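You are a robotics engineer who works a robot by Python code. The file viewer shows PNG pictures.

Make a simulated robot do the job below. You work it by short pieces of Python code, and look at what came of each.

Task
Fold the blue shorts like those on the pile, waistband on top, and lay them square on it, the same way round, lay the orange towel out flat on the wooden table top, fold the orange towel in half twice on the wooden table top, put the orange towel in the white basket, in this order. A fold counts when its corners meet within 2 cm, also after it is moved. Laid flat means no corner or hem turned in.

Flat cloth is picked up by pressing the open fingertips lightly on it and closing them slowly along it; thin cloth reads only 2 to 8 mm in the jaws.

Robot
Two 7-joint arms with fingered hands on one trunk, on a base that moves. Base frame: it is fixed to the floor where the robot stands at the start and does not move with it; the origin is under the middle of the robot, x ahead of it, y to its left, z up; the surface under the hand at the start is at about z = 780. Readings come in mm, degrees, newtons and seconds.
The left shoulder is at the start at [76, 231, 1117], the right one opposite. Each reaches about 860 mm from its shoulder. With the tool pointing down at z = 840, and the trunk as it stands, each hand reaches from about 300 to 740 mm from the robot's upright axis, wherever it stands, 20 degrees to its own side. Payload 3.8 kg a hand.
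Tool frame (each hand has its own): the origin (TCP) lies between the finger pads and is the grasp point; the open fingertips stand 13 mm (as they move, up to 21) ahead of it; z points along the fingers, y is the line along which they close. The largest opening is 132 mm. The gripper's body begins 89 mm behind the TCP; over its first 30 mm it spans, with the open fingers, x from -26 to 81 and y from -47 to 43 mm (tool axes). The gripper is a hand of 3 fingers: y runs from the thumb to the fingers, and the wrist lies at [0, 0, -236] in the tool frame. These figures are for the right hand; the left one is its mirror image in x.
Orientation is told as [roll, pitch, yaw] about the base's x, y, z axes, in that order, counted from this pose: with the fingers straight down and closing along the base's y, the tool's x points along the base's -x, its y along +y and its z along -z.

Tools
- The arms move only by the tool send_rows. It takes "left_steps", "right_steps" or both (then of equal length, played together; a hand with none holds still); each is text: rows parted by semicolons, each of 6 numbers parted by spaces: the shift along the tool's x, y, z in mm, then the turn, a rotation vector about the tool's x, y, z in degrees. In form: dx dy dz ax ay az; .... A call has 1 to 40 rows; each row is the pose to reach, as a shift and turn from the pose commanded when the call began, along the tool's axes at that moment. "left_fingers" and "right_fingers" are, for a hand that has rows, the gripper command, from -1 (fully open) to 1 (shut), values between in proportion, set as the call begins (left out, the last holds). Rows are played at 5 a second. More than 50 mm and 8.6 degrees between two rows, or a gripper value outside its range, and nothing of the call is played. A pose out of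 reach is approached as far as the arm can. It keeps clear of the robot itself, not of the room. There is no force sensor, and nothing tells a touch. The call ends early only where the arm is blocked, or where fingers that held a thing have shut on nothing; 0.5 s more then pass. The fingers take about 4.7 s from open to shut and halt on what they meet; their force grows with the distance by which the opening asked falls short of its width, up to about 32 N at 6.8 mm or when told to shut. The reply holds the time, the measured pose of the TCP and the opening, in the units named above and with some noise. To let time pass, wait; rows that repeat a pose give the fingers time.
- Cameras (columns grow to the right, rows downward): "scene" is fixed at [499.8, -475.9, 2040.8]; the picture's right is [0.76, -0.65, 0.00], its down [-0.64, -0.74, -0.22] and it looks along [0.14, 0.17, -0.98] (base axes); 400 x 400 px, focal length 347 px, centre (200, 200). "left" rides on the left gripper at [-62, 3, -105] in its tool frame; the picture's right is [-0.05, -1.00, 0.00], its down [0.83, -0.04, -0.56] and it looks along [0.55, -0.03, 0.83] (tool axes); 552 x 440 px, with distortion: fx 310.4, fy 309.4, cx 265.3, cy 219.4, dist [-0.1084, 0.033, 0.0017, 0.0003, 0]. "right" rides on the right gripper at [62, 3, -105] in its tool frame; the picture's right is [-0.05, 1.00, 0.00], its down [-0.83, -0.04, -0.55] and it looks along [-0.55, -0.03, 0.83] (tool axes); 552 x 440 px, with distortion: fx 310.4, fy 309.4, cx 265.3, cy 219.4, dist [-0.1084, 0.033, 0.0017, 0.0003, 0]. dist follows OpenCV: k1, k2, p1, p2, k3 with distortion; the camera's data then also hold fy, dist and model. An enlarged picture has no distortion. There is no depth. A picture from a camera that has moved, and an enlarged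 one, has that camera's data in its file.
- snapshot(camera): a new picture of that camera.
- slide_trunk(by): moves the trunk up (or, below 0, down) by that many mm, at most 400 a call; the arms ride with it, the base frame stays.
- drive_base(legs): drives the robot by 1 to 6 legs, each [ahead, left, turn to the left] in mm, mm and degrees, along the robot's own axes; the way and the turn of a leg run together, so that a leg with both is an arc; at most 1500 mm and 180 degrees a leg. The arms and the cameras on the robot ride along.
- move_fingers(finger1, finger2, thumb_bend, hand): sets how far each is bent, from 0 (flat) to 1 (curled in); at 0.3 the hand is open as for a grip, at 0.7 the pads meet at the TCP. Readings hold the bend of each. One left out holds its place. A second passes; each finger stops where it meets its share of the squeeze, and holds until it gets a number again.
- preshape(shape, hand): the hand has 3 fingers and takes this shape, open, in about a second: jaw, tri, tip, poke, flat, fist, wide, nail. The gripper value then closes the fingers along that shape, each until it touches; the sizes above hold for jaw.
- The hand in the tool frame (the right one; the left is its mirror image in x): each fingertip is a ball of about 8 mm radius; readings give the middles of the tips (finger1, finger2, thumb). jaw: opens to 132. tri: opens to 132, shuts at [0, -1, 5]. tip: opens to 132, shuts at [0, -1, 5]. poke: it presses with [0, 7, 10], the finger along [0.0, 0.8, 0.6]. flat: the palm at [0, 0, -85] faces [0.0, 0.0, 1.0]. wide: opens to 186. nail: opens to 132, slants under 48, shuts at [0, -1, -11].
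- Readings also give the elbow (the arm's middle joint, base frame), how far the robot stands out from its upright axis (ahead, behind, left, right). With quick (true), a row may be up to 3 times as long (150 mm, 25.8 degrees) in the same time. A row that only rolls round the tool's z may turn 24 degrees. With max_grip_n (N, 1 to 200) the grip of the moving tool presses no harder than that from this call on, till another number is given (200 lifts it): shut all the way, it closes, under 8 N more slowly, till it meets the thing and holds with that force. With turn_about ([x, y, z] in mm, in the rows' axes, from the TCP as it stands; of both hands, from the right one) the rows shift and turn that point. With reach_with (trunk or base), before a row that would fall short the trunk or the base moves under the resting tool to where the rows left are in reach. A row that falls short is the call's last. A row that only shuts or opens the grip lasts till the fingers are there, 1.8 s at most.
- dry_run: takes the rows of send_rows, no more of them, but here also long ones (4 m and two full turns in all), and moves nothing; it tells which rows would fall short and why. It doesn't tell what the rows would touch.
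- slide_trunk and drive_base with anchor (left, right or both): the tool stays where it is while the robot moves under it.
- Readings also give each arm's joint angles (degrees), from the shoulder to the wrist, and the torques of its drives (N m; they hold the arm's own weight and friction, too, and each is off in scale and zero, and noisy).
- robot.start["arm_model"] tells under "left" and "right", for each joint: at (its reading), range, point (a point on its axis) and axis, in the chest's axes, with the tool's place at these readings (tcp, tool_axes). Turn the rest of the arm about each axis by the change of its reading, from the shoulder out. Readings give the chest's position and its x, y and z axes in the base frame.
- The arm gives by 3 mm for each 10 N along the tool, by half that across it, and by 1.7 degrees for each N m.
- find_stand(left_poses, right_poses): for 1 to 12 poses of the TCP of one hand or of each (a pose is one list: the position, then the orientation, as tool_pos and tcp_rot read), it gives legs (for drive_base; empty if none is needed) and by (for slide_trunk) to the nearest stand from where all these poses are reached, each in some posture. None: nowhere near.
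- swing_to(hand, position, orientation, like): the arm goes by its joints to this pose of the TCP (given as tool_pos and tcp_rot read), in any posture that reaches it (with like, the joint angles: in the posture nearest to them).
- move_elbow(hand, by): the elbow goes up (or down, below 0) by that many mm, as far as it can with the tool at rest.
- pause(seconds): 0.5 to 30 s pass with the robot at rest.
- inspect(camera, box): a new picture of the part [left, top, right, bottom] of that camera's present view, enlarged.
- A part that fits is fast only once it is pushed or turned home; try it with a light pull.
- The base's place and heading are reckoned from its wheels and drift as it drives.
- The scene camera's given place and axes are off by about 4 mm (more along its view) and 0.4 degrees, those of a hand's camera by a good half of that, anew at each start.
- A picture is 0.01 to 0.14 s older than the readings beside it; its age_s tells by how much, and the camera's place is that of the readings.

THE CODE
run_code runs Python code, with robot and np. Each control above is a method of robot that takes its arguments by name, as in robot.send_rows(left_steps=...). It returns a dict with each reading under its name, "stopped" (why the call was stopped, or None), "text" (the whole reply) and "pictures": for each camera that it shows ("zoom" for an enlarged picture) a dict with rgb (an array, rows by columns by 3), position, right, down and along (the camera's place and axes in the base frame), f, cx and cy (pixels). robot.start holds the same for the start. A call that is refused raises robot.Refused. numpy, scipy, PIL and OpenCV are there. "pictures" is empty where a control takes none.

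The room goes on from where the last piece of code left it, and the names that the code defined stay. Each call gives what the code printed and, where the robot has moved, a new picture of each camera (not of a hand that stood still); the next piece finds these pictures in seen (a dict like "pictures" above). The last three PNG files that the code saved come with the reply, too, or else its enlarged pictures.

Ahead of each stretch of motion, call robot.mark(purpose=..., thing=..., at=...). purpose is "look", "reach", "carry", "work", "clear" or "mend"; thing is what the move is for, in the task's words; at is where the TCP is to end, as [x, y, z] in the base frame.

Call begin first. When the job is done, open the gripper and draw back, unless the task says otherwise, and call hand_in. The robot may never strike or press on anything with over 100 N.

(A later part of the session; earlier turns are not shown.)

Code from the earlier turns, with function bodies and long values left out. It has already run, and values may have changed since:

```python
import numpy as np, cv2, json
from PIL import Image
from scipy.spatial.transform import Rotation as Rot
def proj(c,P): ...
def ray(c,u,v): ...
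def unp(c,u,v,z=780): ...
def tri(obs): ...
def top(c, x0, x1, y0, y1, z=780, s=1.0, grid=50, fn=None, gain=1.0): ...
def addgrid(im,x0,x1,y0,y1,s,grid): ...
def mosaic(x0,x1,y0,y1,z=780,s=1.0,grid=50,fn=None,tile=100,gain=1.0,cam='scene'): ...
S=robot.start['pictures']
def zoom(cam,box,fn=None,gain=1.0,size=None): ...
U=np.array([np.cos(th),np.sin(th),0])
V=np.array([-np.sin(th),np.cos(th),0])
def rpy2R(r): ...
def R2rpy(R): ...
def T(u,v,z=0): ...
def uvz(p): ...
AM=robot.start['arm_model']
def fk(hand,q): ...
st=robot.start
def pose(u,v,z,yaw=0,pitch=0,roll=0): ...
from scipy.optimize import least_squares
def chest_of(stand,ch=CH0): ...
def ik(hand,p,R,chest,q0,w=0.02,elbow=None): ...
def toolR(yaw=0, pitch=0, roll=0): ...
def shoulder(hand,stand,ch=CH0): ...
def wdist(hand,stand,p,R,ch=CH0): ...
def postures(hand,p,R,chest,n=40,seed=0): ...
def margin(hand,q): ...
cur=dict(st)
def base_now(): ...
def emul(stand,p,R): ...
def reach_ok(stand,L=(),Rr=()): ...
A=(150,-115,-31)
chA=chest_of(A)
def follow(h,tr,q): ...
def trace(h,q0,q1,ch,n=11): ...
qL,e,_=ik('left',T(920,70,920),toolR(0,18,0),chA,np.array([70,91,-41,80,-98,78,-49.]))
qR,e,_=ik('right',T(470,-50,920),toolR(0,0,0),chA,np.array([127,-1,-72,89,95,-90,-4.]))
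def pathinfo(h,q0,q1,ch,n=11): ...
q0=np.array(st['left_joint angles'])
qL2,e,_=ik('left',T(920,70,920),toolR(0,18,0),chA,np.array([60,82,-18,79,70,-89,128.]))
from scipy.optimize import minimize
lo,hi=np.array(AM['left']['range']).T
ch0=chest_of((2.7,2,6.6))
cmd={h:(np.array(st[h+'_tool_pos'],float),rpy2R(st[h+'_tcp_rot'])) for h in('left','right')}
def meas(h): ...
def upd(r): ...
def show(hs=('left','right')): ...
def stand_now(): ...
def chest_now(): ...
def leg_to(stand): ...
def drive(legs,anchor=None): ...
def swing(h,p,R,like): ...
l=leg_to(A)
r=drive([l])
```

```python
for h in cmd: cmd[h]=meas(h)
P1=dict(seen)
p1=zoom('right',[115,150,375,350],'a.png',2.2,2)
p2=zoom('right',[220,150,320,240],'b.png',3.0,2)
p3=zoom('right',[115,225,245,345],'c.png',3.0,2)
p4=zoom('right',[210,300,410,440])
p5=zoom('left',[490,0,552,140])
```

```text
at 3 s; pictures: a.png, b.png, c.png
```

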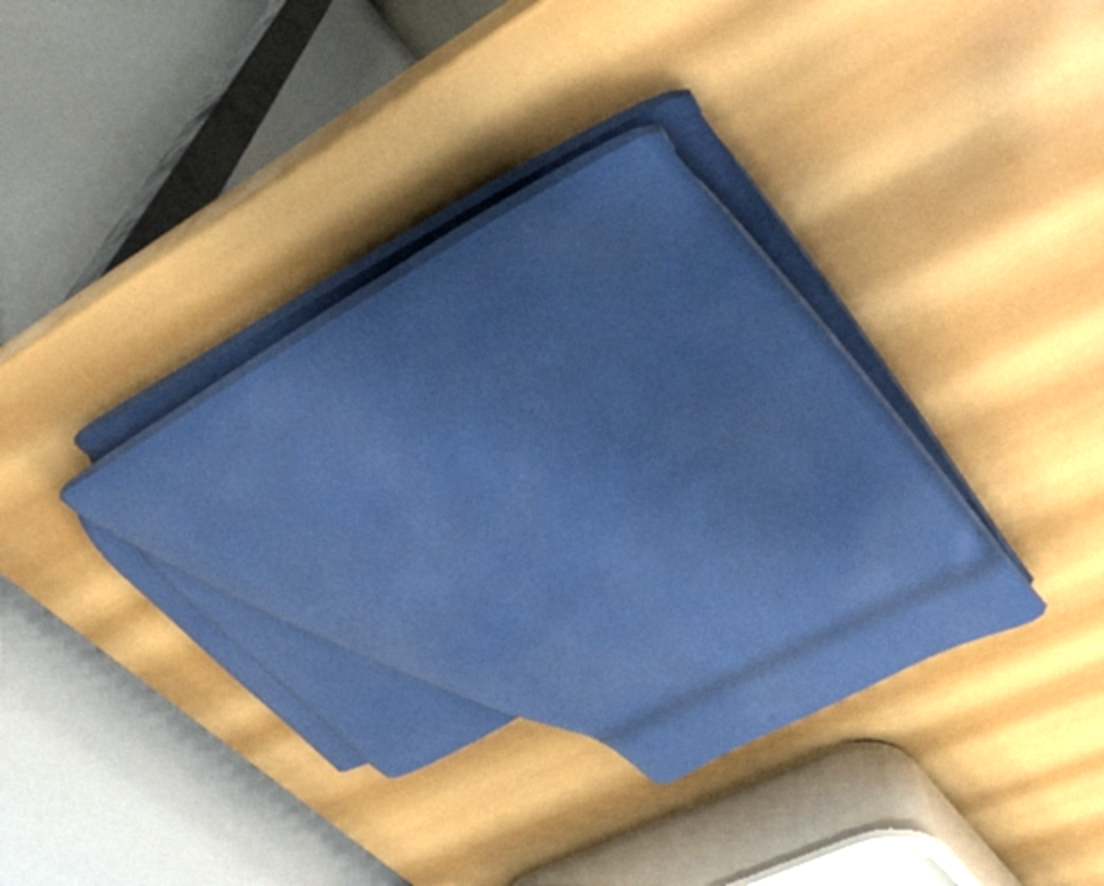

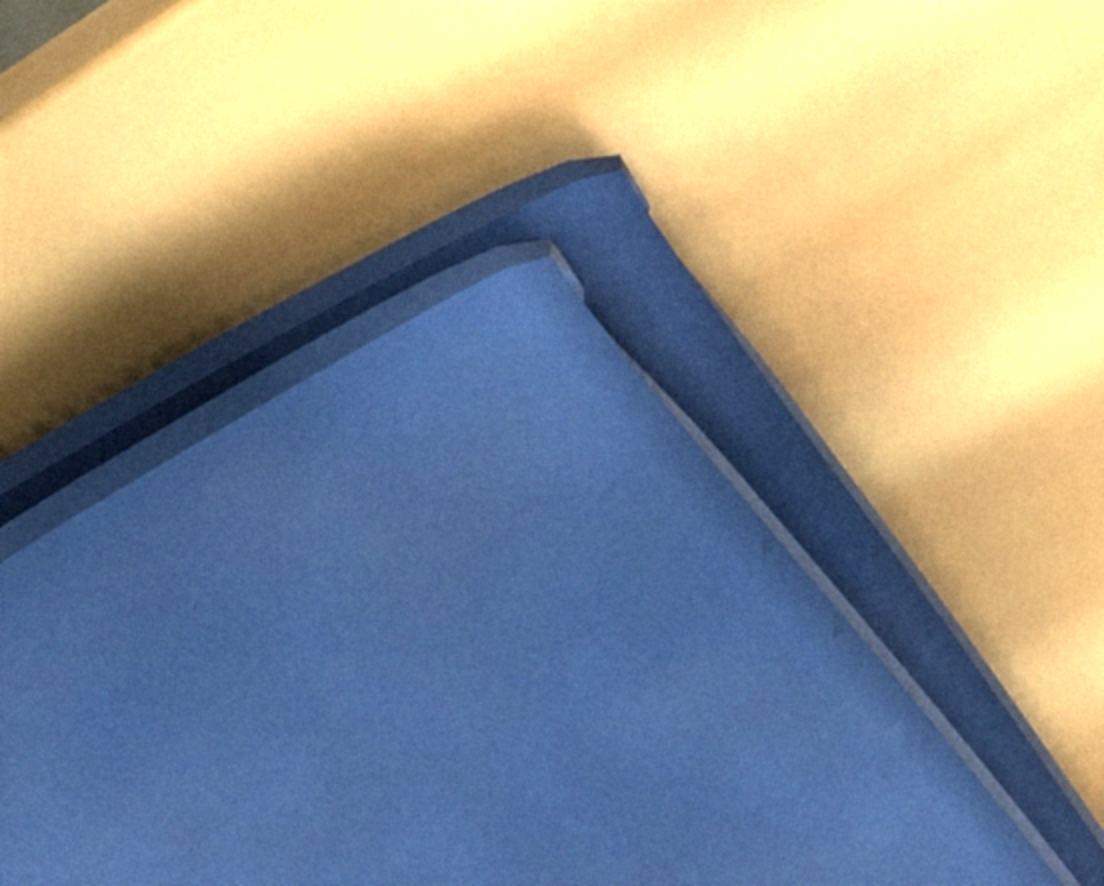

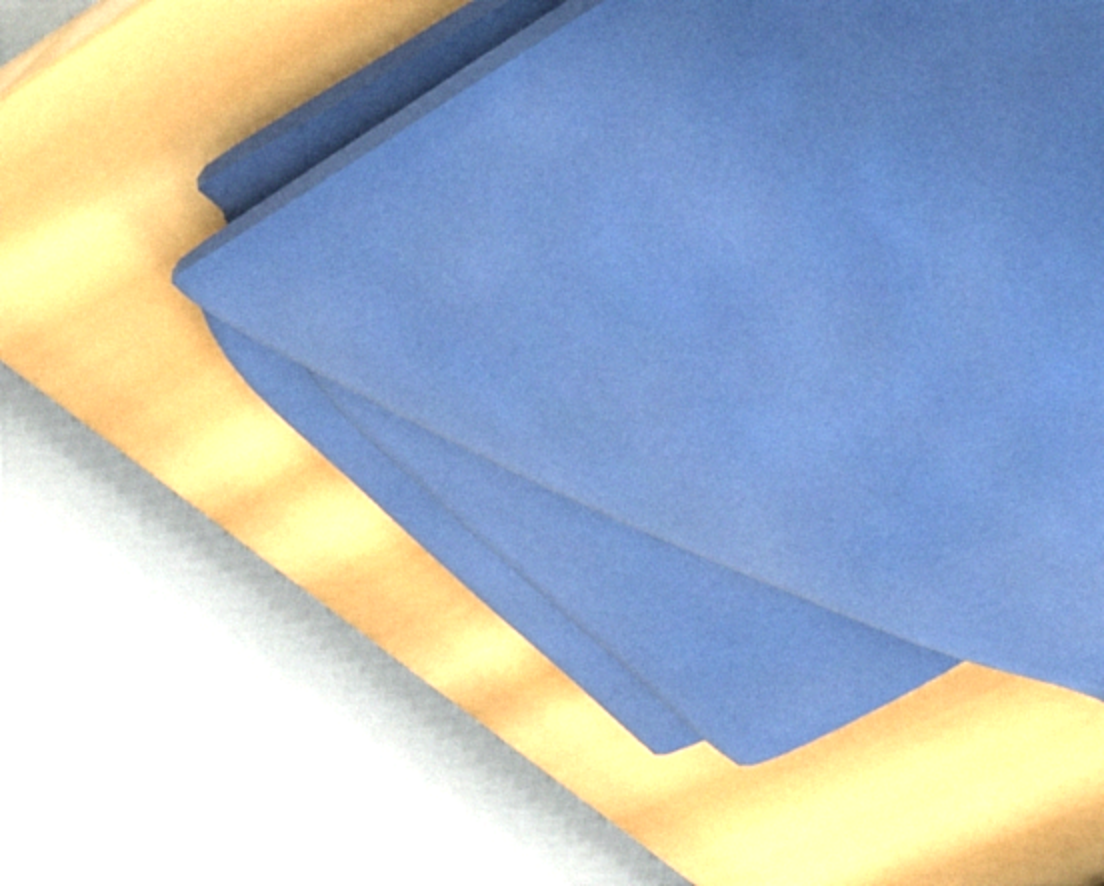

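```python
def topT(c,u0,u1,v0,v1,z=780,s=1.0,grid=50,fn=None,gain=1.0,off=None):
    c2=dict(c);M=np.array([U,V,[0,0,1.]])
    for k in('position','right','down','along'): c2[k]=M@np.asarray(c[k],float)
    if off is not None: c2['position']=c2['position']+np.array(off)
    return top(c2,u0,u1,v0,v1,z,s,grid,fn,gain)
def mosT(u0,u1,v0,v1,z=780,s=1.0,grid=50,fn=None,tile=100,gain=1.0,cam='scene',off=None):
    c=robot.snapshot(camera=cam)['pictures'][cam]
    base=topT(c,u0,u1,v0,v1,z,s,0,gain=gain,off=off)
    W=int((v1-v0)*s);H=int((u1-u0)*s)
    yy=v1-(np.arange(W)+.5)/s; xx=u1-(np.arange(H)+.5)/s
    X,Y=np.meshgrid(xx,yy,indexing='ij')
    o=np.zeros(3) if off is None else np.array(off)
    P=(X-o[0])[...,None]*U+(Y-o[1])[...,None]*V+np.array([0,0,z-o[2]])
    uv=proj(c,P); Hh,Ww=c['rgb'].shape[:2]
    d=P-c['position'];uv[(d@c['along'])<=0.3*np.linalg.norm(d,axis=-1)]=-50
    a0,b0=np.maximum(uv.reshape(-1,2).min(0),0);a1,b1=np.minimum(uv.reshape(-1,2).max(0),[Ww,Hh])
    step=tile-8
    for a in np.arange(a0,a1,step):
        for b in np.arange(b0,b1,step):
            aa=int(max(0,min(a-4,Ww-tile)));bb=int(max(0,min(b-4,Hh-tile)))
            m=(uv[...,0]>=aa+1)&(uv[...,0]<aa+tile-1)&(uv[...,1]>=bb+1)&(uv[...,1]<bb+tile-1)
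            if m.sum()<20: continue
            zc=robot.inspect(camera=cam,box=[aa,bb,aa+tile,bb+tile])['pictures']['zoom']
            im=topT(zc,u0,u1,v0,v1,z,s,0,gain=gain,off=off);m&=im.sum(-1)>0
            if m.sum()>50:
                k=np.median(base[m].astype(float).sum(-1)+1)/np.median(im[m].astype(float).sum(-1)+1)
                im=np.clip(im*k,0,255).astype(np.uint8)
            base[m]=im[m]
    raw=base.copy()
    if grid: base=addgrid(base,u0,u1,v0,v1,s,grid)
    if fn: Image.fromarray(base).save(fn)
    return raw
sc=S['scene']
def sobs(x,y,z=780): 
    uv=proj(sc,[x,y,z]);return (sc,uv[0],uv[1])
for n,(x,y),(a,b) in [('waist top L',(590,-646),(1044,606)),('waist top R',(573,-836.5),(664,783)),('hem upper',(495.5,-926.5),(390,777)),('hem lower',(481,-942.5),(340,771)),('fold L top',(324,-628),(661,127)),('fold L low',(329,-615),(689,90))]:
    P,e=tri([sobs(x,y),(p1,a/2,b/2)]);print(n,uvz(P).round(1),np.round(e,1))
print('shorts waist R',[uvz(x).round(1) if i==0 else x for i,x in enumerate(tri([sobs(390,-488),(P1['right'],386.5,138)]))])
print('shorts waist R left cam',[uvz(x).round(1) if i==0 else x for i,x in enumerate(tri([sobs(390,-488),(P1['left'],444,143.5)]))])
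print('shorts waist L left cam',[uvz(x).round(1) if i==0 else x for i,x in enumerate(tri([sobs(435,-91),(P1['left'],212,248)]))])
topT(p1,330,700,-930,-540,z=805,s=2.5,fn='a.png',gain=2)
topT(P1['right'],300,1080,-1000,-300,z=782,s=1.2,fn='b.png',gain=1.6)
topT(P1['left'],300,800,-700,200,z=784,s=1.2,fn='c.png',gain=1.6)
```

```text
waist top L [ 656.5 -572.2  812. ] [1.1 1.1]
waist top R [ 661.  -755.8  816. ] [0.5 0.5]
hem upper [ 595.3 -854.4  811.7] [1.3 1.3]
hem lower [ 582.8 -872.9  808.5] [1.6 1.6]
fold L top [ 398.  -581.6  818.6] [0.6 0.6]
fold L low [ 399.2 -571.2  802.4] [0.1 0.1]
shorts waist R [array([ 444.3, -440.6,  797.8]), [0.1846085043047973, 0.18460850430475798]]
shorts waist R left cam [array([ 440.7, -438. ,  779.8]), [3.489823724816834, 3.4898237248169637]]
shorts waist L left cam [array([445.6, -45.7, 802.7]), [2.5029463974517756, 2.502946397451758]]
at 3 s; pictures: a.png, b.png, c.png
```

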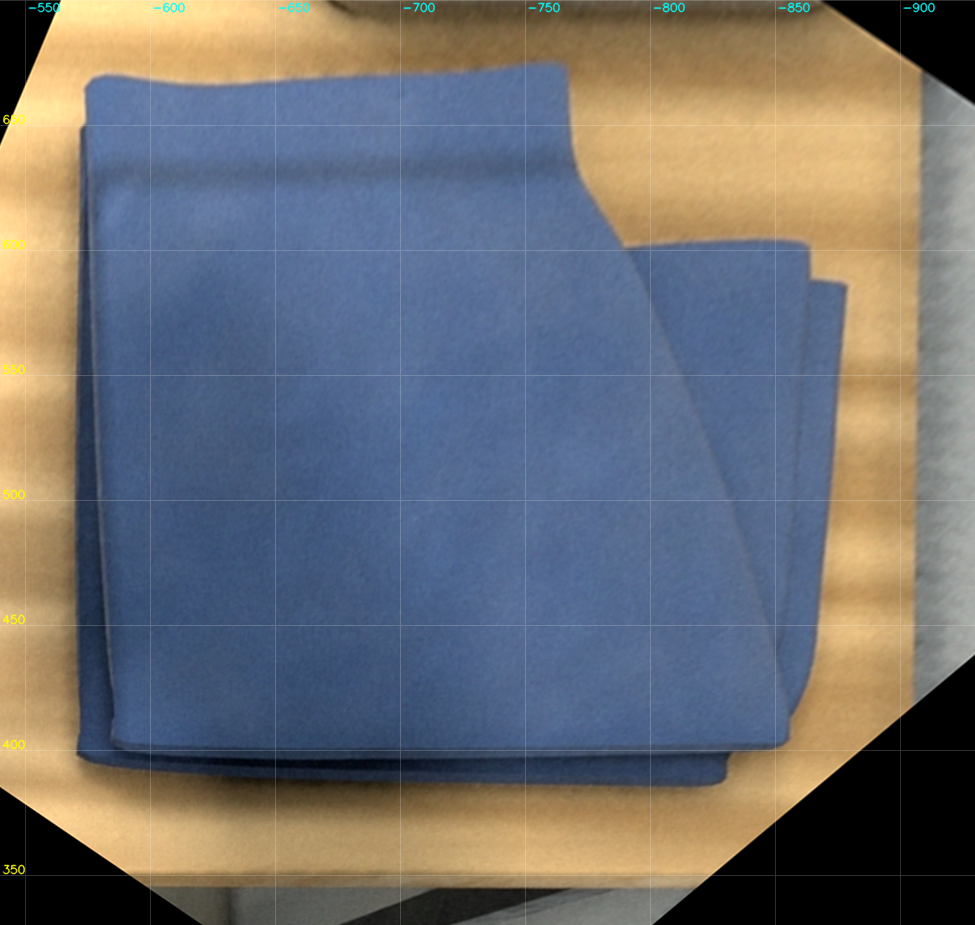

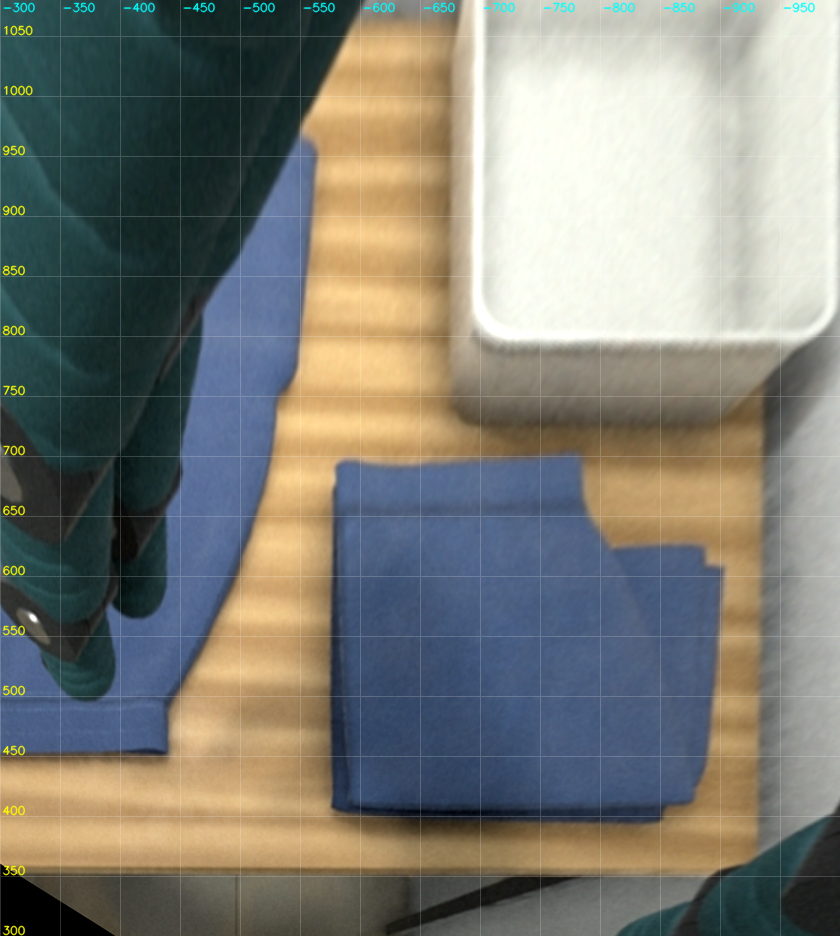

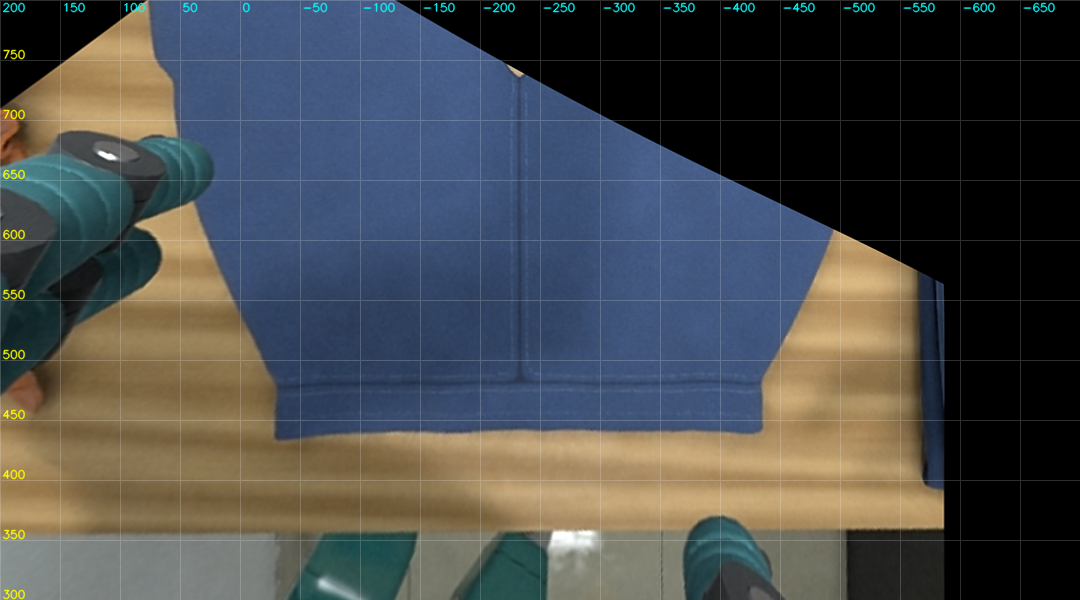

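```python
chN=chest_now();q0=np.array(cur['left_joint angles'])
qe,e,_=ik('left',T(915,72,920),toolR(0,18,0),chN,qL2);print(qe.round(),e)
via=via_neg+np.array([0,4,0,10,0,0,0])
print(np.round(pathinfo('left',q0,via,chN)),np.round(pathinfo('left',via,qe,chN)))
trace('left',q0,via,chN,6);trace('left',via,qe,chN,6)
```

```text
[ 58.  85. -16.  81.  72. -90. 128.] 0.00101031878275224
[120.  34.  35. 540.] [107.   0.  61. 664.]
0.0 elbow [ 356. -258. 1237.] wrist [ 638. -245. 1336.] tcp [ 638. -245. 1099.]
0.2 elbow [ 405. -267. 1187.] wrist [ 688. -225. 1275.] tcp [ 785. -173. 1066.]
0.4 elbow [ 445. -264. 1127.] wrist [ 724. -202. 1212.] tcp [ 893.  -97. 1083.]
0.6 elbow [ 472. -251. 1060.] wrist [ 748. -177. 1148.] tcp [ 953.  -60. 1135.]
0.8 elbow [ 485. -226.  991.] wrist [ 759. -151. 1083.] tcp [ 964.  -87. 1182.]
1.0 elbow [ 482. -190.  924.] wrist [ 759. -127. 1019.] tcp [ 928. -168. 1178.]
0.0 elbow [ 482. -190.  924.] wrist [ 759. -127. 1019.] tcp [ 928. -168. 1178.]
0.2 elbow [ 558. -114.  917.] wrist [ 795.  -68. 1094.] tcp [ 905. -189. 1265.]
0.4 elbow [608. -20. 927.] wrist [ 808.  -35. 1148.] tcp [ 887. -236. 1246.]
0.6 elbow [630.  77. 956.] wrist [ 817.  -17. 1170.] tcp [ 898. -236. 1136.]
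0.8 elbow [ 627.  165. 1007.] wrist [ 830.   12. 1163.] tcp [ 922. -133. 1000.]
1.0 elbow [ 601.  234. 1074.] wrist [ 842.   72. 1145.] tcp [915.  72. 920.]
at 3 s; pictures: none, as the robot has not moved
```

```python
def extents(h,q0,q1,ch,n=15):
    cp,C=ch;sx=-1 if h=='left' else 1
    loc=np.array([[28,84,13],[-28,84,13],[0,-84,13],[sx*85,25,-100],[sx*85,-25,-100],[sx*85,0,-135],[0,84,-40],[0,-84,-40]],float);out=[]
    for s in np.linspace(0,1,n):
        a,b,pts=fk(h,np.array(q0)*(1-s)+np.array(q1)*s)
        out+= [uvz(C@(a+b@l)+cp) for l in loc]
    out=np.array(out);return out.min(0).round(),out.max(0).round()
for dv in ([0,0,0,0,0,0,0],[0,2,0,5,0,0,0],[-8,4,0,10,0,0,0],[-12,4,0,12,0,0,0]):
    via=via_neg+np.array(dv)
    print(dv,extents('left',q0,via,chN),extents('left',via,qe,chN),np.round(pathinfo('left',q0,via,chN)),np.round(pathinfo('left',via,qe,chN)))
```

```text
[0, 0, 0, 0, 0, 0, 0] (array([ 595., -320., 1038.]), array([1016.,  -45., 1234.])) (array([ 816., -320.,  898.]), array([1012.,  156., 1249.])) [138.  32.  32. 523.] [109.   0.  61. 612.]
[0, 2, 0, 5, 0, 0, 0] (array([ 595., -317., 1038.]), array([1013.,  -12., 1234.])) (array([ 806., -289.,  899.]), array([1009.,  156., 1269.])) [125.  33.  35. 527.] [104.   0.  61. 634.]
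[-8, 4, 0, 10, 0, 0, 0] (array([ 595., -317., 1021.]), array([1012.,   38., 1234.])) (array([ 805., -278.,  897.]), array([1010.,  156., 1243.])) [104.  48.  35. 528.] [134.   0.  35. 637.]
[-12, 4, 0, 12, 0, 0, 0] (array([ 595., -317., 1008.]), array([1011.,   55., 1234.])) (array([ 798., -275.,  895.]), array([1007.,  156., 1228.])) [100.  31.  22. 528.] [152.   0.  20. 637.]
at 3 s; pictures: none, as the robot has not moved
```

```python
via=via_neg+np.array([0,2,0,5,0,0,0])
a,b,_=fk('left',via);pv=chN[1]@a+chN[0];Rv=Rot.from_matrix(chN[1]@b).as_matrix()
robot.mark(purpose='reach',thing='blue shorts',at=T(915,72,920).tolist())
r=swing('left',pv,Rv,via);show(['left'])
if r['stopped'] is None and np.abs(np.array(cur['left_joint angles'])-via).max()<12:
    r=swing('left',T(915,72,920),toolR(0,18,0),qe);show(['left'])
    if r['stopped'] is None:
        robot.mark(purpose='reach',thing='blue shorts',at=T(468,-45,910).tolist())
        qr,e,_=ik('right',T(468,-45,910),toolR(0,0,0),chest_now(),qR)
        r=swing('right',T(468,-45,910),toolR(0,0,0),qr);show()
```

```text
Traceback (most recent call last):
  File "code23", line 5, in <module>
    r=swing('left',pv,Rv,via);show(['left'])
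  File "code18", line 31, in swing
    r=upd(robot.swing_to(hand=h,position=[float(x) for x in p],orientation=[float(x) for x in R2rpy(R)],like=[float(x) for x in like]))
          ~~~~~~~~~~~~~~^^^^^^^^^^^^^^^^^^^^^^^^^^^^^^^^^^^^^^^^^^^^^^^^^^^^^^^^^^^^^^^^^^^^^^^^^^^^^^^^^^^^^^^^^^^^^^^^^^^^^^^^^^^^^^
Refused: it found no way there; nothing moved
at 3 s; pictures: scene
```

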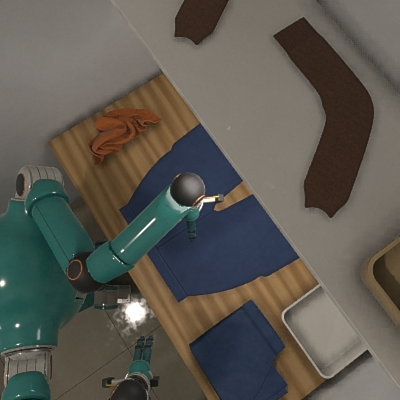

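```python
def j2pen(qa,qb):
    pen=0
    for s in np.linspace(0,1,9):
        q=np.array(qa)*(1-s)+np.array(qb)*s
        need=np.interp(q[0],[60,100,125,158],[18,10,-3,-22])
        pen=max(pen,need-q[1])
    return pen
def search(qe,seeds=3):
    def cost(q1):
        q1=np.clip(q1,lo+6,hi-6);a=pathinfo('left',q0,q1,chN,7);b=pathinfo('left',q1,qe,chN,7)
        return a[3]+b[3]+sum(10*max(0,x[0]-165)+10*max(0,x[1]-30)+10*max(0,80-x[2]) for x in(a,b))+.5*(np.abs(q1-q0).max()+np.abs(q1-qe).max())+60*j2pen(q0,q1)+60*j2pen(q1,qe)
    out=[]
    for k in range(seeds):
        x0=(q0+qe)/2+np.random.default_rng(k).normal(0,22,7)*(k>0)
        s=minimize(cost,x0,method='Nelder-Mead',options=dict(maxfev=700,initial_simplex=np.vstack([x0,x0+25*np.eye(7)])))
        q1=np.clip(s.x,lo+6,hi-6);out.append(q1)
        print(round(s.fun),q1.round(),np.round(pathinfo('left',q0,q1,chN)),np.round(pathinfo('left',q1,qe,chN)),extents('left',q0,q1,chN),extents('left',q1,qe,chN))
    return out
o1=search(qe,4)
qp,e,_=ik('left',T(915,72,920),toolR(0,18,0),chN,qL)
o2=search(qp,3)
```

```text
3017 [94. 13. 50. 72. 38. 23. 46.] [124.   2.  15. 609.] [162.   0. -15. 677.] (array([ 595., -317., 1070.]), array([1031.,  118., 1380.])) (array([ 844., -220.,  899.]), array([1090.,  156., 1408.]))
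3042 [110.   5.  57.  40.  91. -23.  89.] [165.   0.  -4. 632.] [104.   0.   5. 702.] (array([ 595., -512., 1086.]), array([1054., -137., 1425.])) (array([ 892., -512.,  899.]), array([1064.,  156., 1386.]))
2501 [ 74.  21.   4.  96. 121.  76. -22.] [124.   0.   4. 527.] [164.   0.  58. 794.] (array([ 595., -317., 1085.]), array([ 969.,   73., 1321.])) (array([ 774., -322.,  890.]), array([1021.,  156., 1323.]))
4008 [149. -17.  93.  85.   1.   8.  19.] [129.   0. -40. 546.] [165.   0. -41. 946.] (array([ 595., -317., 1081.]), array([ 894.,   -5., 1540.])) (array([ 692., -238.,  899.]), array([1051.,  156., 1603.]))
1712 [  83.   43.   85.    8.  -67.  109. -104.] [131.   9.  20. 555.] [ 46.   0.  55. 337.] (array([ 595., -317., 1008.]), array([1012.,  115., 1286.])) (array([892., -91., 899.]), array([1022.,  156., 1250.]))
1735 [ 75.  49.  79.  14. -74. 109.  -8.] [165.   9.  22. 627.] [ 52.   0.  53. 289.] (array([ 595., -317.,  940.]), array([1001.,  165., 1279.])) (array([831., -65., 899.]), array([1008.,  156., 1200.]))
1751 [  94.   14.   88.   21.  -56.  109. -166.] [146.  10.  26. 450.] [ 84.   0.  53. 485.] (array([ 595., -317.,  988.]), array([ 948.,  -16., 1259.])) (array([ 785., -225.,  899.]), array([ 989.,  156., 1264.]))
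at 3 s; pictures: none, as the robot has not moved
```

```python
lo2=lo+8;hi2=hi-8;lo2[3]=30
def cost(q1):
    q1=np.clip(q1,lo2,hi2);a=pathinfo('left',q0,q1,chN,7);b=pathinfo('left',q1,qp,chN,7)
    return a[3]+b[3]+sum(10*max(0,x[0]-160)+10*max(0,x[1]-25)+10*max(0,80-x[2]) for x in(a,b))+.5*(np.abs(q1-q0).max()+np.abs(q1-qp).max())+60*j2pen(q0,q1+np.array([0,-10,0,0,0,0,0]))
for x0 in ([83,43,85,30,-67,107,-80],[90,30,88,30,-56,107,-90]):
    x0=np.array(x0,float)
    s=minimize(cost,x0,method='Nelder-Mead',options=dict(maxfev=600,initial_simplex=np.vstack([x0,x0-12*np.eye(7)])))
    q1=np.clip(s.x,lo2,hi2)
    print(round(s.fun),q1.round(),np.round(pathinfo('left',q0,q1,chN)),np.round(pathinfo('left',q1,qp,chN)),extents('left',q0,q1,chN),extents('left',q1,qp,chN))
    trace('left',q0,q1,chN,6);trace('left',q1,qp,chN,6)
print(qp.round())
```

```text
1787 [ 82.  30.  80.  30. -65. 107. -66.] [165.  13.  25. 562.] [ 67.   0.  55. 411.] (array([ 595., -317.,  997.]), array([ 994.,  103., 1287.])) (array([ 842., -152.,  899.]), array([1001.,  156., 1263.]))
0.0 elbow [ 356. -258. 1237.] wrist [ 638. -245. 1336.] tcp [ 638. -245. 1099.]
0.2 elbow [ 447. -249. 1204.] wrist [ 735. -234. 1284.] tcp [ 693. -109. 1088.]
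0.4 elbow [ 527. -219. 1149.] wrist [ 820. -203. 1209.] tcp [ 731.    2. 1130.]
0.6 elbow [ 587. -166. 1082.] wrist [ 884. -150. 1114.] tcp [ 774.   44. 1192.]
0.8 elbow [ 621.  -92. 1015.] wrist [ 920.  -74. 1007.] tcp [ 834.   10. 1210.]
1.0 elbow [630.  -5. 961.] wrist [921.  24. 900.] tcp [ 895.  -51. 1123.]
0.0 elbow [630.  -5. 961.] wrist [921.  24. 900.] tcp [ 895.  -51. 1123.]
0.2 elbow [645.  52. 991.] wrist [ 934.  117. 1038.] tcp [ 897.  -72. 1175.]
0.4 elbow [ 649.  105. 1023.] wrist [ 912.  137. 1160.] tcp [ 903.  -99. 1168.]
0.6 elbow [ 641.  154. 1056.] wrist [ 883.  106. 1225.] tcp [ 917.  -97. 1108.]
0.8 elbow [ 623.  199. 1088.] wrist [ 861.   68. 1214.] tcp [ 928.  -43. 1016.]
1.0 elbow [ 595.  240. 1123.] wrist [ 842.   72. 1145.] tcp [915.  72. 920.]
1782 [  78.   32.   69.   30.  -54.  107. -106.] [163.  10.  22. 567.] [ 77.   0.  55. 413.] (array([ 595., -317., 1017.]), array([ 987.,   96., 1288.])) (array([ 848., -157.,  899.]), array([ 991.,  156., 1237.]))
0.0 elbow [ 356. -258. 1237.] wrist [ 638. -245. 1336.] tcp [ 638. -245. 1099.]
0.2 elbow [ 450. -248. 1203.] wrist [ 736. -228. 1291.] tcp [ 699. -108. 1090.]
0.4 elbow [ 533. -215. 1144.] wrist [ 822. -194. 1219.] tcp [ 736.    8. 1130.]
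0.6 elbow [ 593. -158. 1074.] wrist [ 887. -140. 1125.] tcp [ 771.   54. 1193.]
0.8 elbow [ 624.  -79. 1005.] wrist [ 923.  -64. 1014.] tcp [ 824.   20. 1212.]
1.0 elbow [628.  13. 953.] wrist [921.  40. 900.] tcp [ 884.  -40. 1119.]
0.0 elbow [628.  13. 953.] wrist [921.  40. 900.] tcp [ 884.  -40. 1119.]
0.2 elbow [643.  65. 985.] wrist [ 934.  112. 1034.] tcp [ 883.  -79. 1164.]
0.4 elbow [ 646.  113. 1018.] wrist [ 916.  124. 1147.] tcp [ 889. -111. 1145.]
0.6 elbow [ 639.  159. 1052.] wrist [ 888.   96. 1206.] tcp [ 905. -104. 1081.]
0.8 elbow [ 622.  201. 1087.] wrist [ 864.   67. 1200.] tcp [921. -42. 998.]
1.0 elbow [ 595.  240. 1123.] wrist [ 842.   72. 1145.] tcp [915.  72. 920.]
[ 71.  93. -40.  81. -96.  80. -49.]
at 3 s; pictures: none, as the robot has not moved
```

```python
via=np.array([83,30,80,32,-65,106,-70.])
a,b,_=fk('left',via);pv=chN[1]@a+chN[0];Rv=Rot.from_matrix(chN[1]@b).as_matrix()
robot.mark(purpose='reach',thing='blue shorts',at=T(915,72,920).tolist())
r=swing('left',pv,Rv,via);show(['left'])
if r['stopped'] is None and np.abs(np.array(cur['left_joint angles'])-via).max()<15:
    r=swing('left',T(915,72,920),toolR(0,18,0),qp);show(['left'])
    if r['stopped'] is None:
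        robot.mark(purpose='reach',thing='blue shorts',at=T(468,-45,910).tolist())
        qr,e,_=ik('right',T(468,-45,910),toolR(0,0,0),chest_now(),qR)
        r=swing('right',T(468,-45,910),toolR(0,0,0),qr);show()
```

```text
Traceback (most recent call last):
  File "code26", line 5, in <module>
    r=swing('left',pv,Rv,via);show(['left'])
  File "code18", line 31, in swing
    r=upd(robot.swing_to(hand=h,position=[float(x) for x in p],orientation=[float(x) for x in R2rpy(R)],like=[float(x) for x in like]))
          ~~~~~~~~~~~~~~^^^^^^^^^^^^^^^^^^^^^^^^^^^^^^^^^^^^^^^^^^^^^^^^^^^^^^^^^^^^^^^^^^^^^^^^^^^^^^^^^^^^^^^^^^^^^^^^^^^^^^^^^^^^^^
Refused: it found no way there; nothing moved
at 3 s; pictures: scene
```

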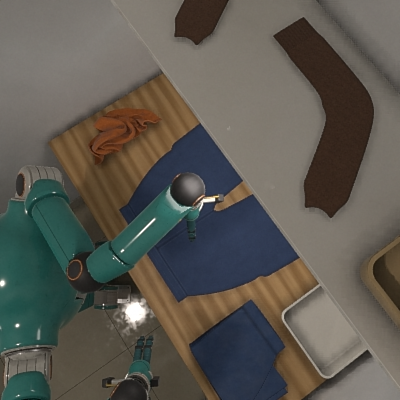

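```python
from scipy.spatial.transform import Slerp
def rows_for(h,poses):
    p0,Rc=cmd[h];out=[]
    for p,R in poses:
        d=Rc.T@(np.asarray(p)-p0);a=np.degrees(Rot.from_matrix(Rc.T@R).as_rotvec())
        out.append(' '.join('%.2f'%x for x in list(d)+list(a)))
    return '; '.join(out)
def interp(a,b,n):
    sl=Slerp([0,1],Rot.from_matrix([a[1],b[1]]))
    return [(a[0]+(b[0]-a[0])*s,sl(s).as_matrix()) for s in np.arange(1,n+1)/n]
def nsteps(a,b,mm=35,deg=7.5):
    return int(max(1,np.ceil(np.linalg.norm(b[0]-a[0])/mm),np.ceil(np.degrees(Rot.from_matrix(a[1].T@b[1]).magnitude())/deg)))
def posefk(h,q,ch):
    a,b,_=fk(h,np.array(q,float));return ch[1]@a+ch[0],Rot.from_matrix(ch[1]@b).as_matrix()
lo3=lo+8;hi3=hi-8;lo3[5]=12;lo3[3]=30;lo3[4]=20;lo3[2]=70
start=posefk('left',q0,chN)
def cost(q1):
    qq=np.clip(q1,lo3,hi3);b=pathinfo('left',qq,qe,chN,9);p,R=posefk('left',qq,chN)
    return np.linalg.norm(p-start[0])+b[3]+10*max(0,b[0]-140)+10*max(0,b[1]-20)+10*max(0,75-b[2])+60*j2pen(qq,qe)+np.abs(qq-q1).sum()
for x0 in ([125,10,110,60,70,12,-40],[100,20,90,50,110,15,-20],[100,25,80,40,130,30,30]):
    x0=np.array(x0,float)
    s=minimize(cost,x0,method='Nelder-Mead',options=dict(maxfev=900,initial_simplex=np.vstack([x0,x0+15*np.eye(7)])))
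    q1=np.clip(s.x,lo3,hi3);p,R=posefk('left',q1,chN)
    print(round(s.fun),q1.round(),np.round(pathinfo('left',q1,qe,chN)),extents('left',q1,qe,chN),uvz(p).round(),uvz(R[:,2]).round(2),np.degrees(Rot.from_matrix(start[1].T@R).magnitude()))
    trace('left',q1,qe,chN,6)
print(robot.dry_run(left_steps=rows_for('left',interp(cmd['left'],(T(915,72,920),toolR(0,18,0)),12)))['text'])
```

```text
2283 [119.   0.  70.  53.  20.  37.  87.] [130.   0. -40. 712.] (array([ 846., -190.,  899.]), array([1117.,  156., 1465.])) [ 990. -166. 1329.] [0.78 0.48 0.4 ] 170.8061853697831
0.0 elbow [ 542. -211. 1112.] wrist [ 806. -280. 1234.] tcp [ 990. -166. 1329.]
0.2 elbow [ 611. -133. 1075.] wrist [ 863. -138. 1235.] tcp [1040.  -81. 1381.]
0.4 elbow [ 648.  -36. 1042.] wrist [ 871.  -36. 1241.] tcp [1050.  -78. 1390.]
0.6 elbow [ 654.   66. 1027.] wrist [ 861.   17. 1238.] tcp [1048. -116. 1294.]
0.8 elbow [ 636.  160. 1037.] wrist [ 851.   41. 1206.] tcp [1019.  -86. 1098.]
1.0 elbow [ 601.  234. 1074.] wrist [ 842.   72. 1145.] tcp [915.  72. 920.]
2223 [109.   6.  70.  68.  20.  12.  34.] [ 94.   0. -34. 680.] (array([ 875., -189.,  899.]), array([1097.,  156., 1422.])) [1033.  -61. 1301.] [0.8  0.38 0.46] 137.91983126608568
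0.0 elbow [ 573. -180. 1068.] wrist [ 843. -151. 1193.] tcp [1033.  -61. 1301.]
0.2 elbow [ 624.  -99. 1040.] wrist [ 857.  -50. 1222.] tcp [1039.  -29. 1371.]
0.4 elbow [ 650.   -7. 1021.] wrist [ 850.    7. 1243.] tcp [1032.  -69. 1373.]
0.6 elbow [ 651.   85. 1019.] wrist [ 842.   28. 1241.] tcp [1028. -116. 1266.]
0.8 elbow [ 632.  168. 1036.] wrist [ 842.   40. 1206.] tcp [1002.  -79. 1079.]
1.0 elbow [ 601.  234. 1074.] wrist [ 842.   72. 1145.] tcp [915.  72. 920.]
2255 [117.   2.  70.  59.  20.  14. 130.] [102.   0. -39. 668.] (array([ 892., -250.,  899.]), array([1113.,  156., 1463.])) [1023. -181. 1341.] [0.86 0.23 0.46] 179.40166749807986
0.0 elbow [ 552. -202. 1104.] wrist [ 820. -235. 1232.] tcp [1023. -181. 1341.]
0.2 elbow [ 616. -123. 1068.] wrist [ 860. -107. 1240.] tcp [1048. -104. 1383.]
0.4 elbow [ 649.  -28. 1039.] wrist [ 862.  -21. 1249.] tcp [1045. -102. 1375.]
0.6 elbow [ 654.   71. 1026.] wrist [ 853.   20. 1243.] tcp [1037. -125. 1270.]
0.8 elbow [ 635.  162. 1037.] wrist [ 848.   40. 1208.] tcp [1008.  -82. 1084.]
1.0 elbow [ 601.  234. 1074.] wrist [ 842.   72. 1145.] tcp [915.  72. 920.]
every row is in reach
left fingertips at the last pose, as now bent (base frame): [[938.0, 40.0, 919.0], [916.0, 43.0, 911.0], [910.0, -106.0, 916.0]]
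at 3 s; pictures: scene
```

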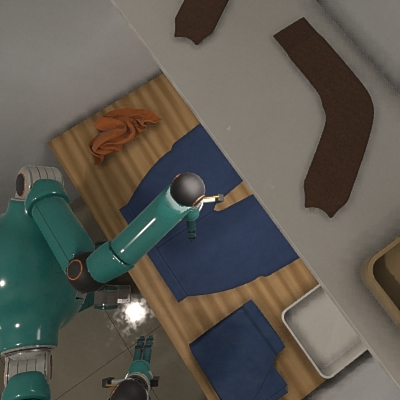

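```python
def gv(w): return float(np.clip(1-2*w/132,-1,1))
def send(L=None,Rr=None,wl=None,wr=None,dry=False,**kw):
    if L is not None and Rr is not None:
        n=max(len(L),len(Rr));L=list(L)+[L[-1]]*(n-len(L));Rr=list(Rr)+[Rr[-1]]*(n-len(Rr))
    a={}
    if L is not None: a['left_steps']=rows_for('left',L)
    if Rr is not None: a['right_steps']=rows_for('right',Rr)
    if dry:
        r=robot.dry_run(**a);print(r['text']);return r
    if wl is not None: a['left_fingers']=gv(wl)
    if wr is not None: a['right_fingers']=gv(wr)
    r=upd(robot.send_rows(**a,**kw))
    if L is not None: cmd['left']=L[-1]
    if Rr is not None: cmd['right']=Rr[-1]
    if r['stopped']: print('STOPPED',r['stopped']);print(r['text'][:600])
    return r
robot.mark(purpose='reach',thing='blue shorts',at=T(915,72,920).tolist())
g=(T(720,-140,1060),toolR(-20,5,0))
r=send(L=interp(cmd['left'],g,5),wl=56);show(['left'])
```

```text
t 4.0 stopped None base [132.2, -135.1, -37.8] chest [161.6, -154.8, 1094.5]
left uvz [ 720.  -139.9 1059.7] err [-0.   0.1 -0.3] 0.3 w 63.6 q [151.0, -11.0, 109.0, 99.0, 69.0, 94.0, -136.0] elb [ 426. -243. 1239.]
   tips [[-11.5, 37.2, 6.2], [12.2, 36.5, 6.1], [0.2, -42.4, 5.3]] tq [14.52, 3.65, -6.16, -0.71, -0.09, -0.13, 0.07]
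at 4 s; pictures: scene, left
```

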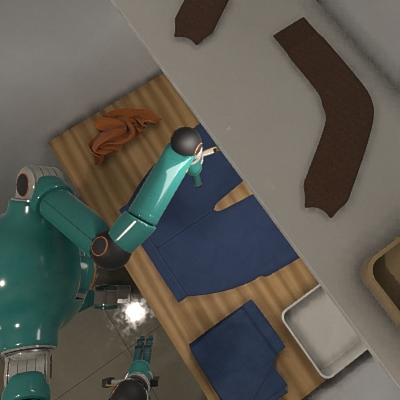

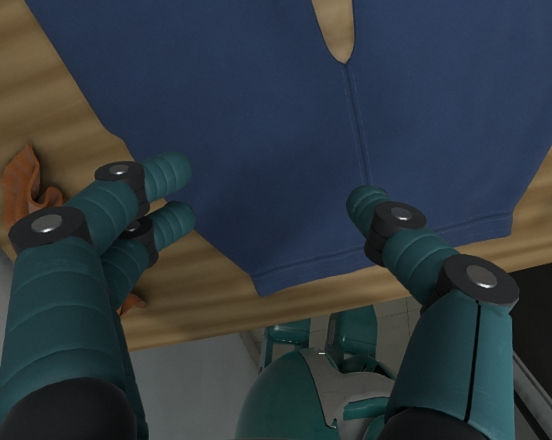

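```python
chN=chest_now();q0=np.array(cur['left_joint angles'])
def cost(q1):
    qq=np.clip(q1,lo2,hi2);a=pathinfo('left',q0,qq,chN,7);b=pathinfo('left',qq,qp,chN,7)
    return a[3]+b[3]+sum(10*max(0,x[0]-130)+10*max(0,x[1]-10)+10*max(0,80-x[2]) for x in(a,b))+.5*(np.abs(qq-q0).max()+np.abs(qq-qp).max())+60*j2pen(q0,qq+np.array([0,-10,0,0,0,0,0]))+np.abs(qq-q1).sum()
cands=[]
for x0 in ([83,30,80,32,-65,106,-70],[95,25,95,40,-40,105,-100]):
    x0=np.array(x0,float)
    s=minimize(cost,x0,method='Nelder-Mead',options=dict(maxfev=600,initial_simplex=np.vstack([x0,x0-12*np.eye(7)])))
    q1=np.clip(s.x,lo2,hi2);cands.append(q1)
    print(round(s.fun),q1.round(),np.round(pathinfo('left',q0,q1,chN)),np.round(pathinfo('left',q1,qp,chN)),extents('left',q0,q1,chN),extents('left',q1,qp,chN))
    trace('left',q0,q1,chN,6)
```

```text
1815 [ 89.  24.  79.  30. -38. 107. -99.] [134.   8.  40. 426.] [133.   0.  55. 599.] (array([ 688., -219., 1007.]), array([ 981.,  116., 1263.])) (array([ 818., -181.,  900.]), array([ 985.,  156., 1323.]))
0.0 elbow [ 426. -244. 1239.] wrist [ 701. -140. 1295.] tcp [ 720. -140. 1060.]
0.2 elbow [ 490. -231. 1198.] wrist [ 770. -146. 1263.] tcp [ 738.  -38. 1055.]
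0.4 elbow [ 545. -205. 1147.] wrist [ 832. -146. 1210.] tcp [ 756.   45. 1093.]
0.6 elbow [ 587. -166. 1091.] wrist [ 881. -137. 1136.] tcp [ 784.   78. 1152.]
0.8 elbow [ 614. -116. 1034.] wrist [ 913. -114. 1042.] tcp [ 827.   51. 1188.]
1.0 elbow [625. -56. 983.] wrist [920. -72. 933.] tcp [ 873.  -16. 1158.]
1838 [  97.   21.   91.   30.  -45.  107. -109.] [132.   9.  40. 408.] [132.   0.  53. 640.] (array([ 688., -219., 1008.]), array([ 979.,  102., 1271.])) (array([ 805., -177.,  900.]), array([ 983.,  156., 1354.]))
0.0 elbow [ 426. -244. 1239.] wrist [ 701. -140. 1295.] tcp [ 720. -140. 1060.]
0.2 elbow [ 484. -232. 1204.] wrist [ 767. -154. 1261.] tcp [ 732.  -46. 1054.]
0.4 elbow [ 535. -211. 1160.] wrist [ 826. -160. 1210.] tcp [ 752.   30. 1091.]
0.6 elbow [ 577. -178. 1111.] wrist [ 873. -158. 1143.] tcp [ 785.   61. 1149.]
0.8 elbow [ 606. -136. 1060.] wrist [ 905. -144. 1060.] tcp [ 830.   38. 1191.]
1.0 elbow [ 623.  -86. 1012.] wrist [ 917. -117.  966.] tcp [ 874.  -28. 1181.]
at 4 s; pictures: none, as the robot has not moved
```

```python
via=np.array([88,27,80,32,-48,104,-92.])
print(np.round(pathinfo('left',q0,via,chN)),np.round(pathinfo('left',via,qp,chN)),extents('left',via,qp,chN))
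pv,Rv=posefk('left',via,chN)
r=swing('left',pv,Rv,via);show(['left'])
if r['stopped'] is None and np.abs(np.array(cur['left_joint angles'])-via).max()<15:
    r=swing('left',T(915,72,920),toolR(0,18,0),qp);show(['left'])
```

```text
[159.   9.  40. 488.] [115.   0.  55. 555.] (array([ 839., -173.,  900.]), array([ 994.,  156., 1321.]))
Traceback (most recent call last):
  File "code30", line 5, in <module>
    r=swing('left',pv,Rv,via);show(['left'])
  File "code18", line 31, in swing
    r=upd(robot.swing_to(hand=h,position=[float(x) for x in p],orientation=[float(x) for x in R2rpy(R)],like=[float(x) for x in like]))
          ~~~~~~~~~~~~~~^^^^^^^^^^^^^^^^^^^^^^^^^^^^^^^^^^^^^^^^^^^^^^^^^^^^^^^^^^^^^^^^^^^^^^^^^^^^^^^^^^^^^^^^^^^^^^^^^^^^^^^^^^^^^^
Refused: it found no way there; nothing moved
at 4 s; pictures: scene, left
```

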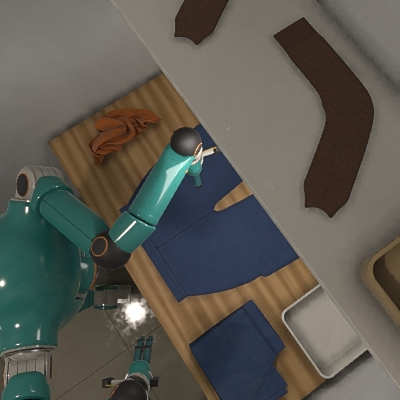

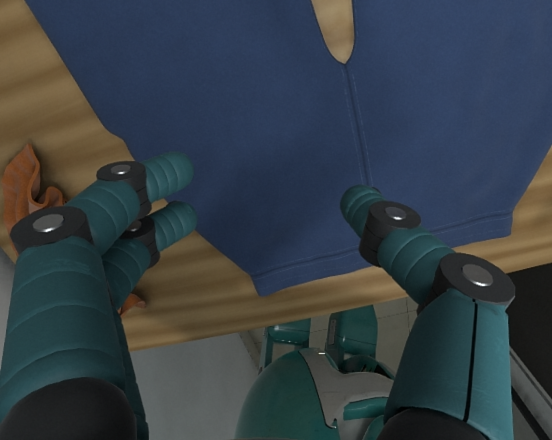

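```python
g=(T(800,-30,960),toolR(-20,14,0))
r=send(L=interp(cmd['left'],g,5));show(['left'])
tgt=(T(810,-10,955),toolR(-10,18,0))
for name,qq in(('pos',qp),('neg',qe)):
    ql,e,pts=ik('left',*tgt,chest_now(),qq);print(name,ql.round(),e,uvz(pts[3]).round())
    try:
        r=swing('left',*tgt,ql);show(['left']);break
    except robot.Refused as ex: print(ex)
```

```text
t 5.6 stopped None base [132.2, -135.1, -37.8] chest [162.2, -155.1, 1092.1]
left uvz [800.  -29.9 959.7] err [ 0.   0.1 -0.3] 0.2 w 55.3 q [140.0, 1.0, 112.0, 106.0, 83.0, 75.0, -156.0] elb [ 510. -216. 1205.]
   tips [[-11.9, 36.4, 5.4], [11.7, 35.5, 5.1], [0.2, -36.6, 4.4]] tq [15.16, 2.33, -6.76, -0.89, 0.02, -0.16, 0.06]
pos [ 74.  97. -37. 108. -95.  89. -35.] 0.0043220646761924055 [ 587.  246. 1142.]
it found no way there; nothing moved
neg [  60.   87.  -15.  107.   78. -100.  143.] 0.004274826550906893 [ 598.  239. 1088.]
it found no way there; nothing moved
at 6 s; pictures: scene, left
```

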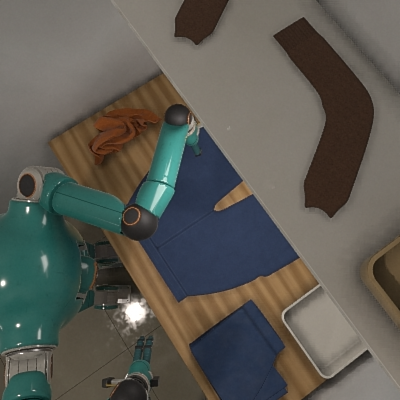

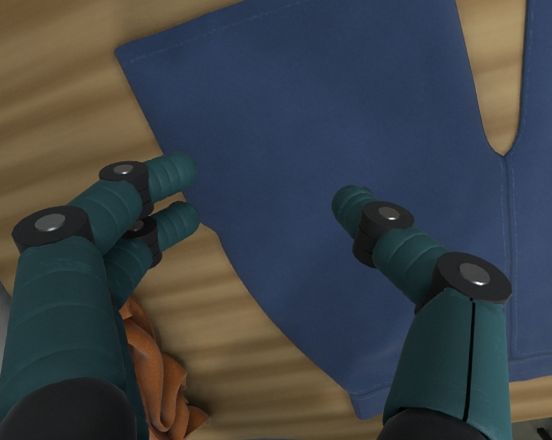

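```python
HL=dict(seen)['left']
chN=chest_now();q0=np.array(cur['left_joint angles'])
hov=(T(905,65,900),toolR(-12,18,0))
qe,e,_=ik('left',*hov,chN,np.array([62,86,-25,82,75,-85,125.]));print(qe.round(),e)
def leg(qa,qb,n=6):
    cp,C=chN;E=[];W=[];P=[]
    for s in np.linspace(0,1,n):
        a,b,pts=fk('left',qa*(1-s)+qb*s);E.append(uvz(C@pts[3]+cp));W.append(uvz(C@pts[5]+cp));P.append(uvz(C@a+cp))
    return np.array(E),np.array(W),np.array(P)
def resid(x):
    qs=[q0,x[:7],x[7:],qe];r=[]
    for qa,qb in zip(qs[:-1],qs[1:]):
        E,W,P=leg(qa,qb)
        lin=P[0]+(P[-1]-P[0])*np.linspace(0,1,6)[:,None]
        r+=[(P-lin).ravel()*.8,(P[-1]-P[0])*.7,(qb-qa)*.5,np.maximum(0,925-E[:,2])*4,np.maximum(0,P[:,2]+20-W[:,2])*2,np.maximum(0,P[:,0]-950)*3,np.maximum(0,min(P[0,2],P[-1,2])-P[:,2]-15)*4,np.maximum(0,900-P[:,2])*3,[20*j2pen(qa,qb)]]
    return np.concatenate(r)
x0=np.array([120,12,100,95,10,-20,-40, 70,35,45,95,0,-85,80.])
l_=np.tile(lo+8,2);h_=np.tile(hi-8,2);h_[5]=-18
s=least_squares(resid,np.clip(x0,l_+1,h_-1),bounds=(l_,h_),max_nfev=60)
V1,V2=s.x[:7],s.x[7:];print(V1.round(),V2.round())
for qa,qb in((q0,V1),(V1,V2),(V2,qe)):
    print(np.round(pathinfo('left',qa,qb,chN)),extents('left',qa,qb,chN));trace('left',qa,qb,chN,5)
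```

```text
[ 58.  89. -24.  85.  77. -84. 121.] 0.0013782516631223628
[143. -14. 132. 123.  -3. -18. -64.] [  77.   22.   45.  108.  -22. -107.   28.]
[125.   7. 123. 320.] (array([ 752., -109.,  909.]), array([ 888.,  184., 1127.]))
0.0 elbow [ 510. -216. 1205.] wrist [ 744.  -30. 1189.] tcp [800. -30. 960.]
0.2 elbow [ 493. -228. 1200.] wrist [ 727.  -46. 1162.] tcp [780.  66. 961.]
0.5 elbow [ 475. -240. 1194.] wrist [ 707.  -60. 1135.] tcp [ 792.  116. 1003.]
0.8 elbow [ 457. -250. 1188.] wrist [ 685.  -73. 1110.] tcp [ 833.   95. 1036.]
1.0 elbow [ 437. -259. 1181.] wrist [ 660.  -83. 1087.] tcp [ 864.   14. 1016.]
[122.   0.  55. 298.] (array([ 790., -100.,  945.]), array([ 991.,  164., 1225.]))
0.0 elbow [ 437. -259. 1181.] wrist [ 660.  -83. 1087.] tcp [ 864.   14. 1016.]
0.2 elbow [ 513. -231. 1124.] wrist [7.010e+02 1.000e+00 1.109e+03] tcp [ 926.   68. 1085.]
0.5 elbow [ 568. -184. 1055.] wrist [ 718.   59. 1146.] tcp [ 952.   79. 1130.]
0.8 elbow [ 597. -119.  984.] wrist [ 727.   65. 1181.] tcp [ 952.   53. 1111.]
1.0 elbow [601. -42. 921.] wrist [ 741.   22. 1178.] tcp [ 917.   39. 1021.]
[114.   0.  49. 377.] (array([ 850., -117.,  882.]), array([1025.,  153., 1213.]))
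0.0 elbow [601. -42. 921.] wrist [ 741.   22. 1178.] tcp [ 917.   39. 1021.]
0.2 elbow [627.  40. 944.] wrist [ 7.530e+02 -1.000e+00  1.212e+03] tcp [ 955.  -13. 1090.]
0.5 elbow [634. 120. 979.] wrist [ 775.  -18. 1204.] tcp [ 961.  -55. 1063.]
0.8 elbow [ 622.  189. 1029.] wrist [ 805.   -3. 1166.] tcp [944. -31. 977.]
1.0 elbow [ 595.  244. 1089.] wrist [ 832.   65. 1125.] tcp [905.  65. 900.]
at 6 s; pictures: none, as the robot has not moved
```

```python
robot.mark(purpose='reach',thing='blue shorts',at=hov[0].tolist())
for qv in (V1,V2,qe):
    pv,Rv=posefk('left',qv,chest_now()) if qv is not qe else hov
    try: r=swing('left',pv,Rv,qv)
    except robot.Refused as ex: print(ex);break
    show(['left'])
    if r['stopped'] or np.abs(np.array(cur['left_joint angles'])-qv).max()>25: break
```

```text
t 8.4 stopped None base [132.2, -135.1, -37.8] chest [161.8, -154.7, 1093.9]
left uvz [ 864.    13.6 1015.5] err [ 0.3 -0.3 -0.3] 0.3 w 55.4 q [142.0, -14.0, 131.0, 123.0, -6.0, -18.0, -60.0] elb [ 436. -260. 1176.]
   tips [[-11.9, 36.4, 5.4], [11.7, 35.5, 5.1], [0.2, -36.6, 4.4]] tq [14.71, 3.38, -6.15, 1.28, 0.32, -0.11, 0.03]
t 10.4 stopped None base [132.2, -135.1, -37.8] chest [161.7, -154.8, 1094.1]
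left uvz [ 916.    39.  1024.7] err [-0.5 -0.4  0.1] 0.3 w 55.4 q [110.0, 3.0, 82.0, 109.0, -53.0, -80.0, -6.0] elb [ 563. -189. 1063.]
   tips [[-11.9, 36.4, 5.4], [11.7, 35.5, 5.1], [0.2, -36.6, 4.4]] tq [15.25, 2.79, -6.15, 1.71, 0.62, 0.45, 0.1]
at 10 s; pictures: scene, left
```

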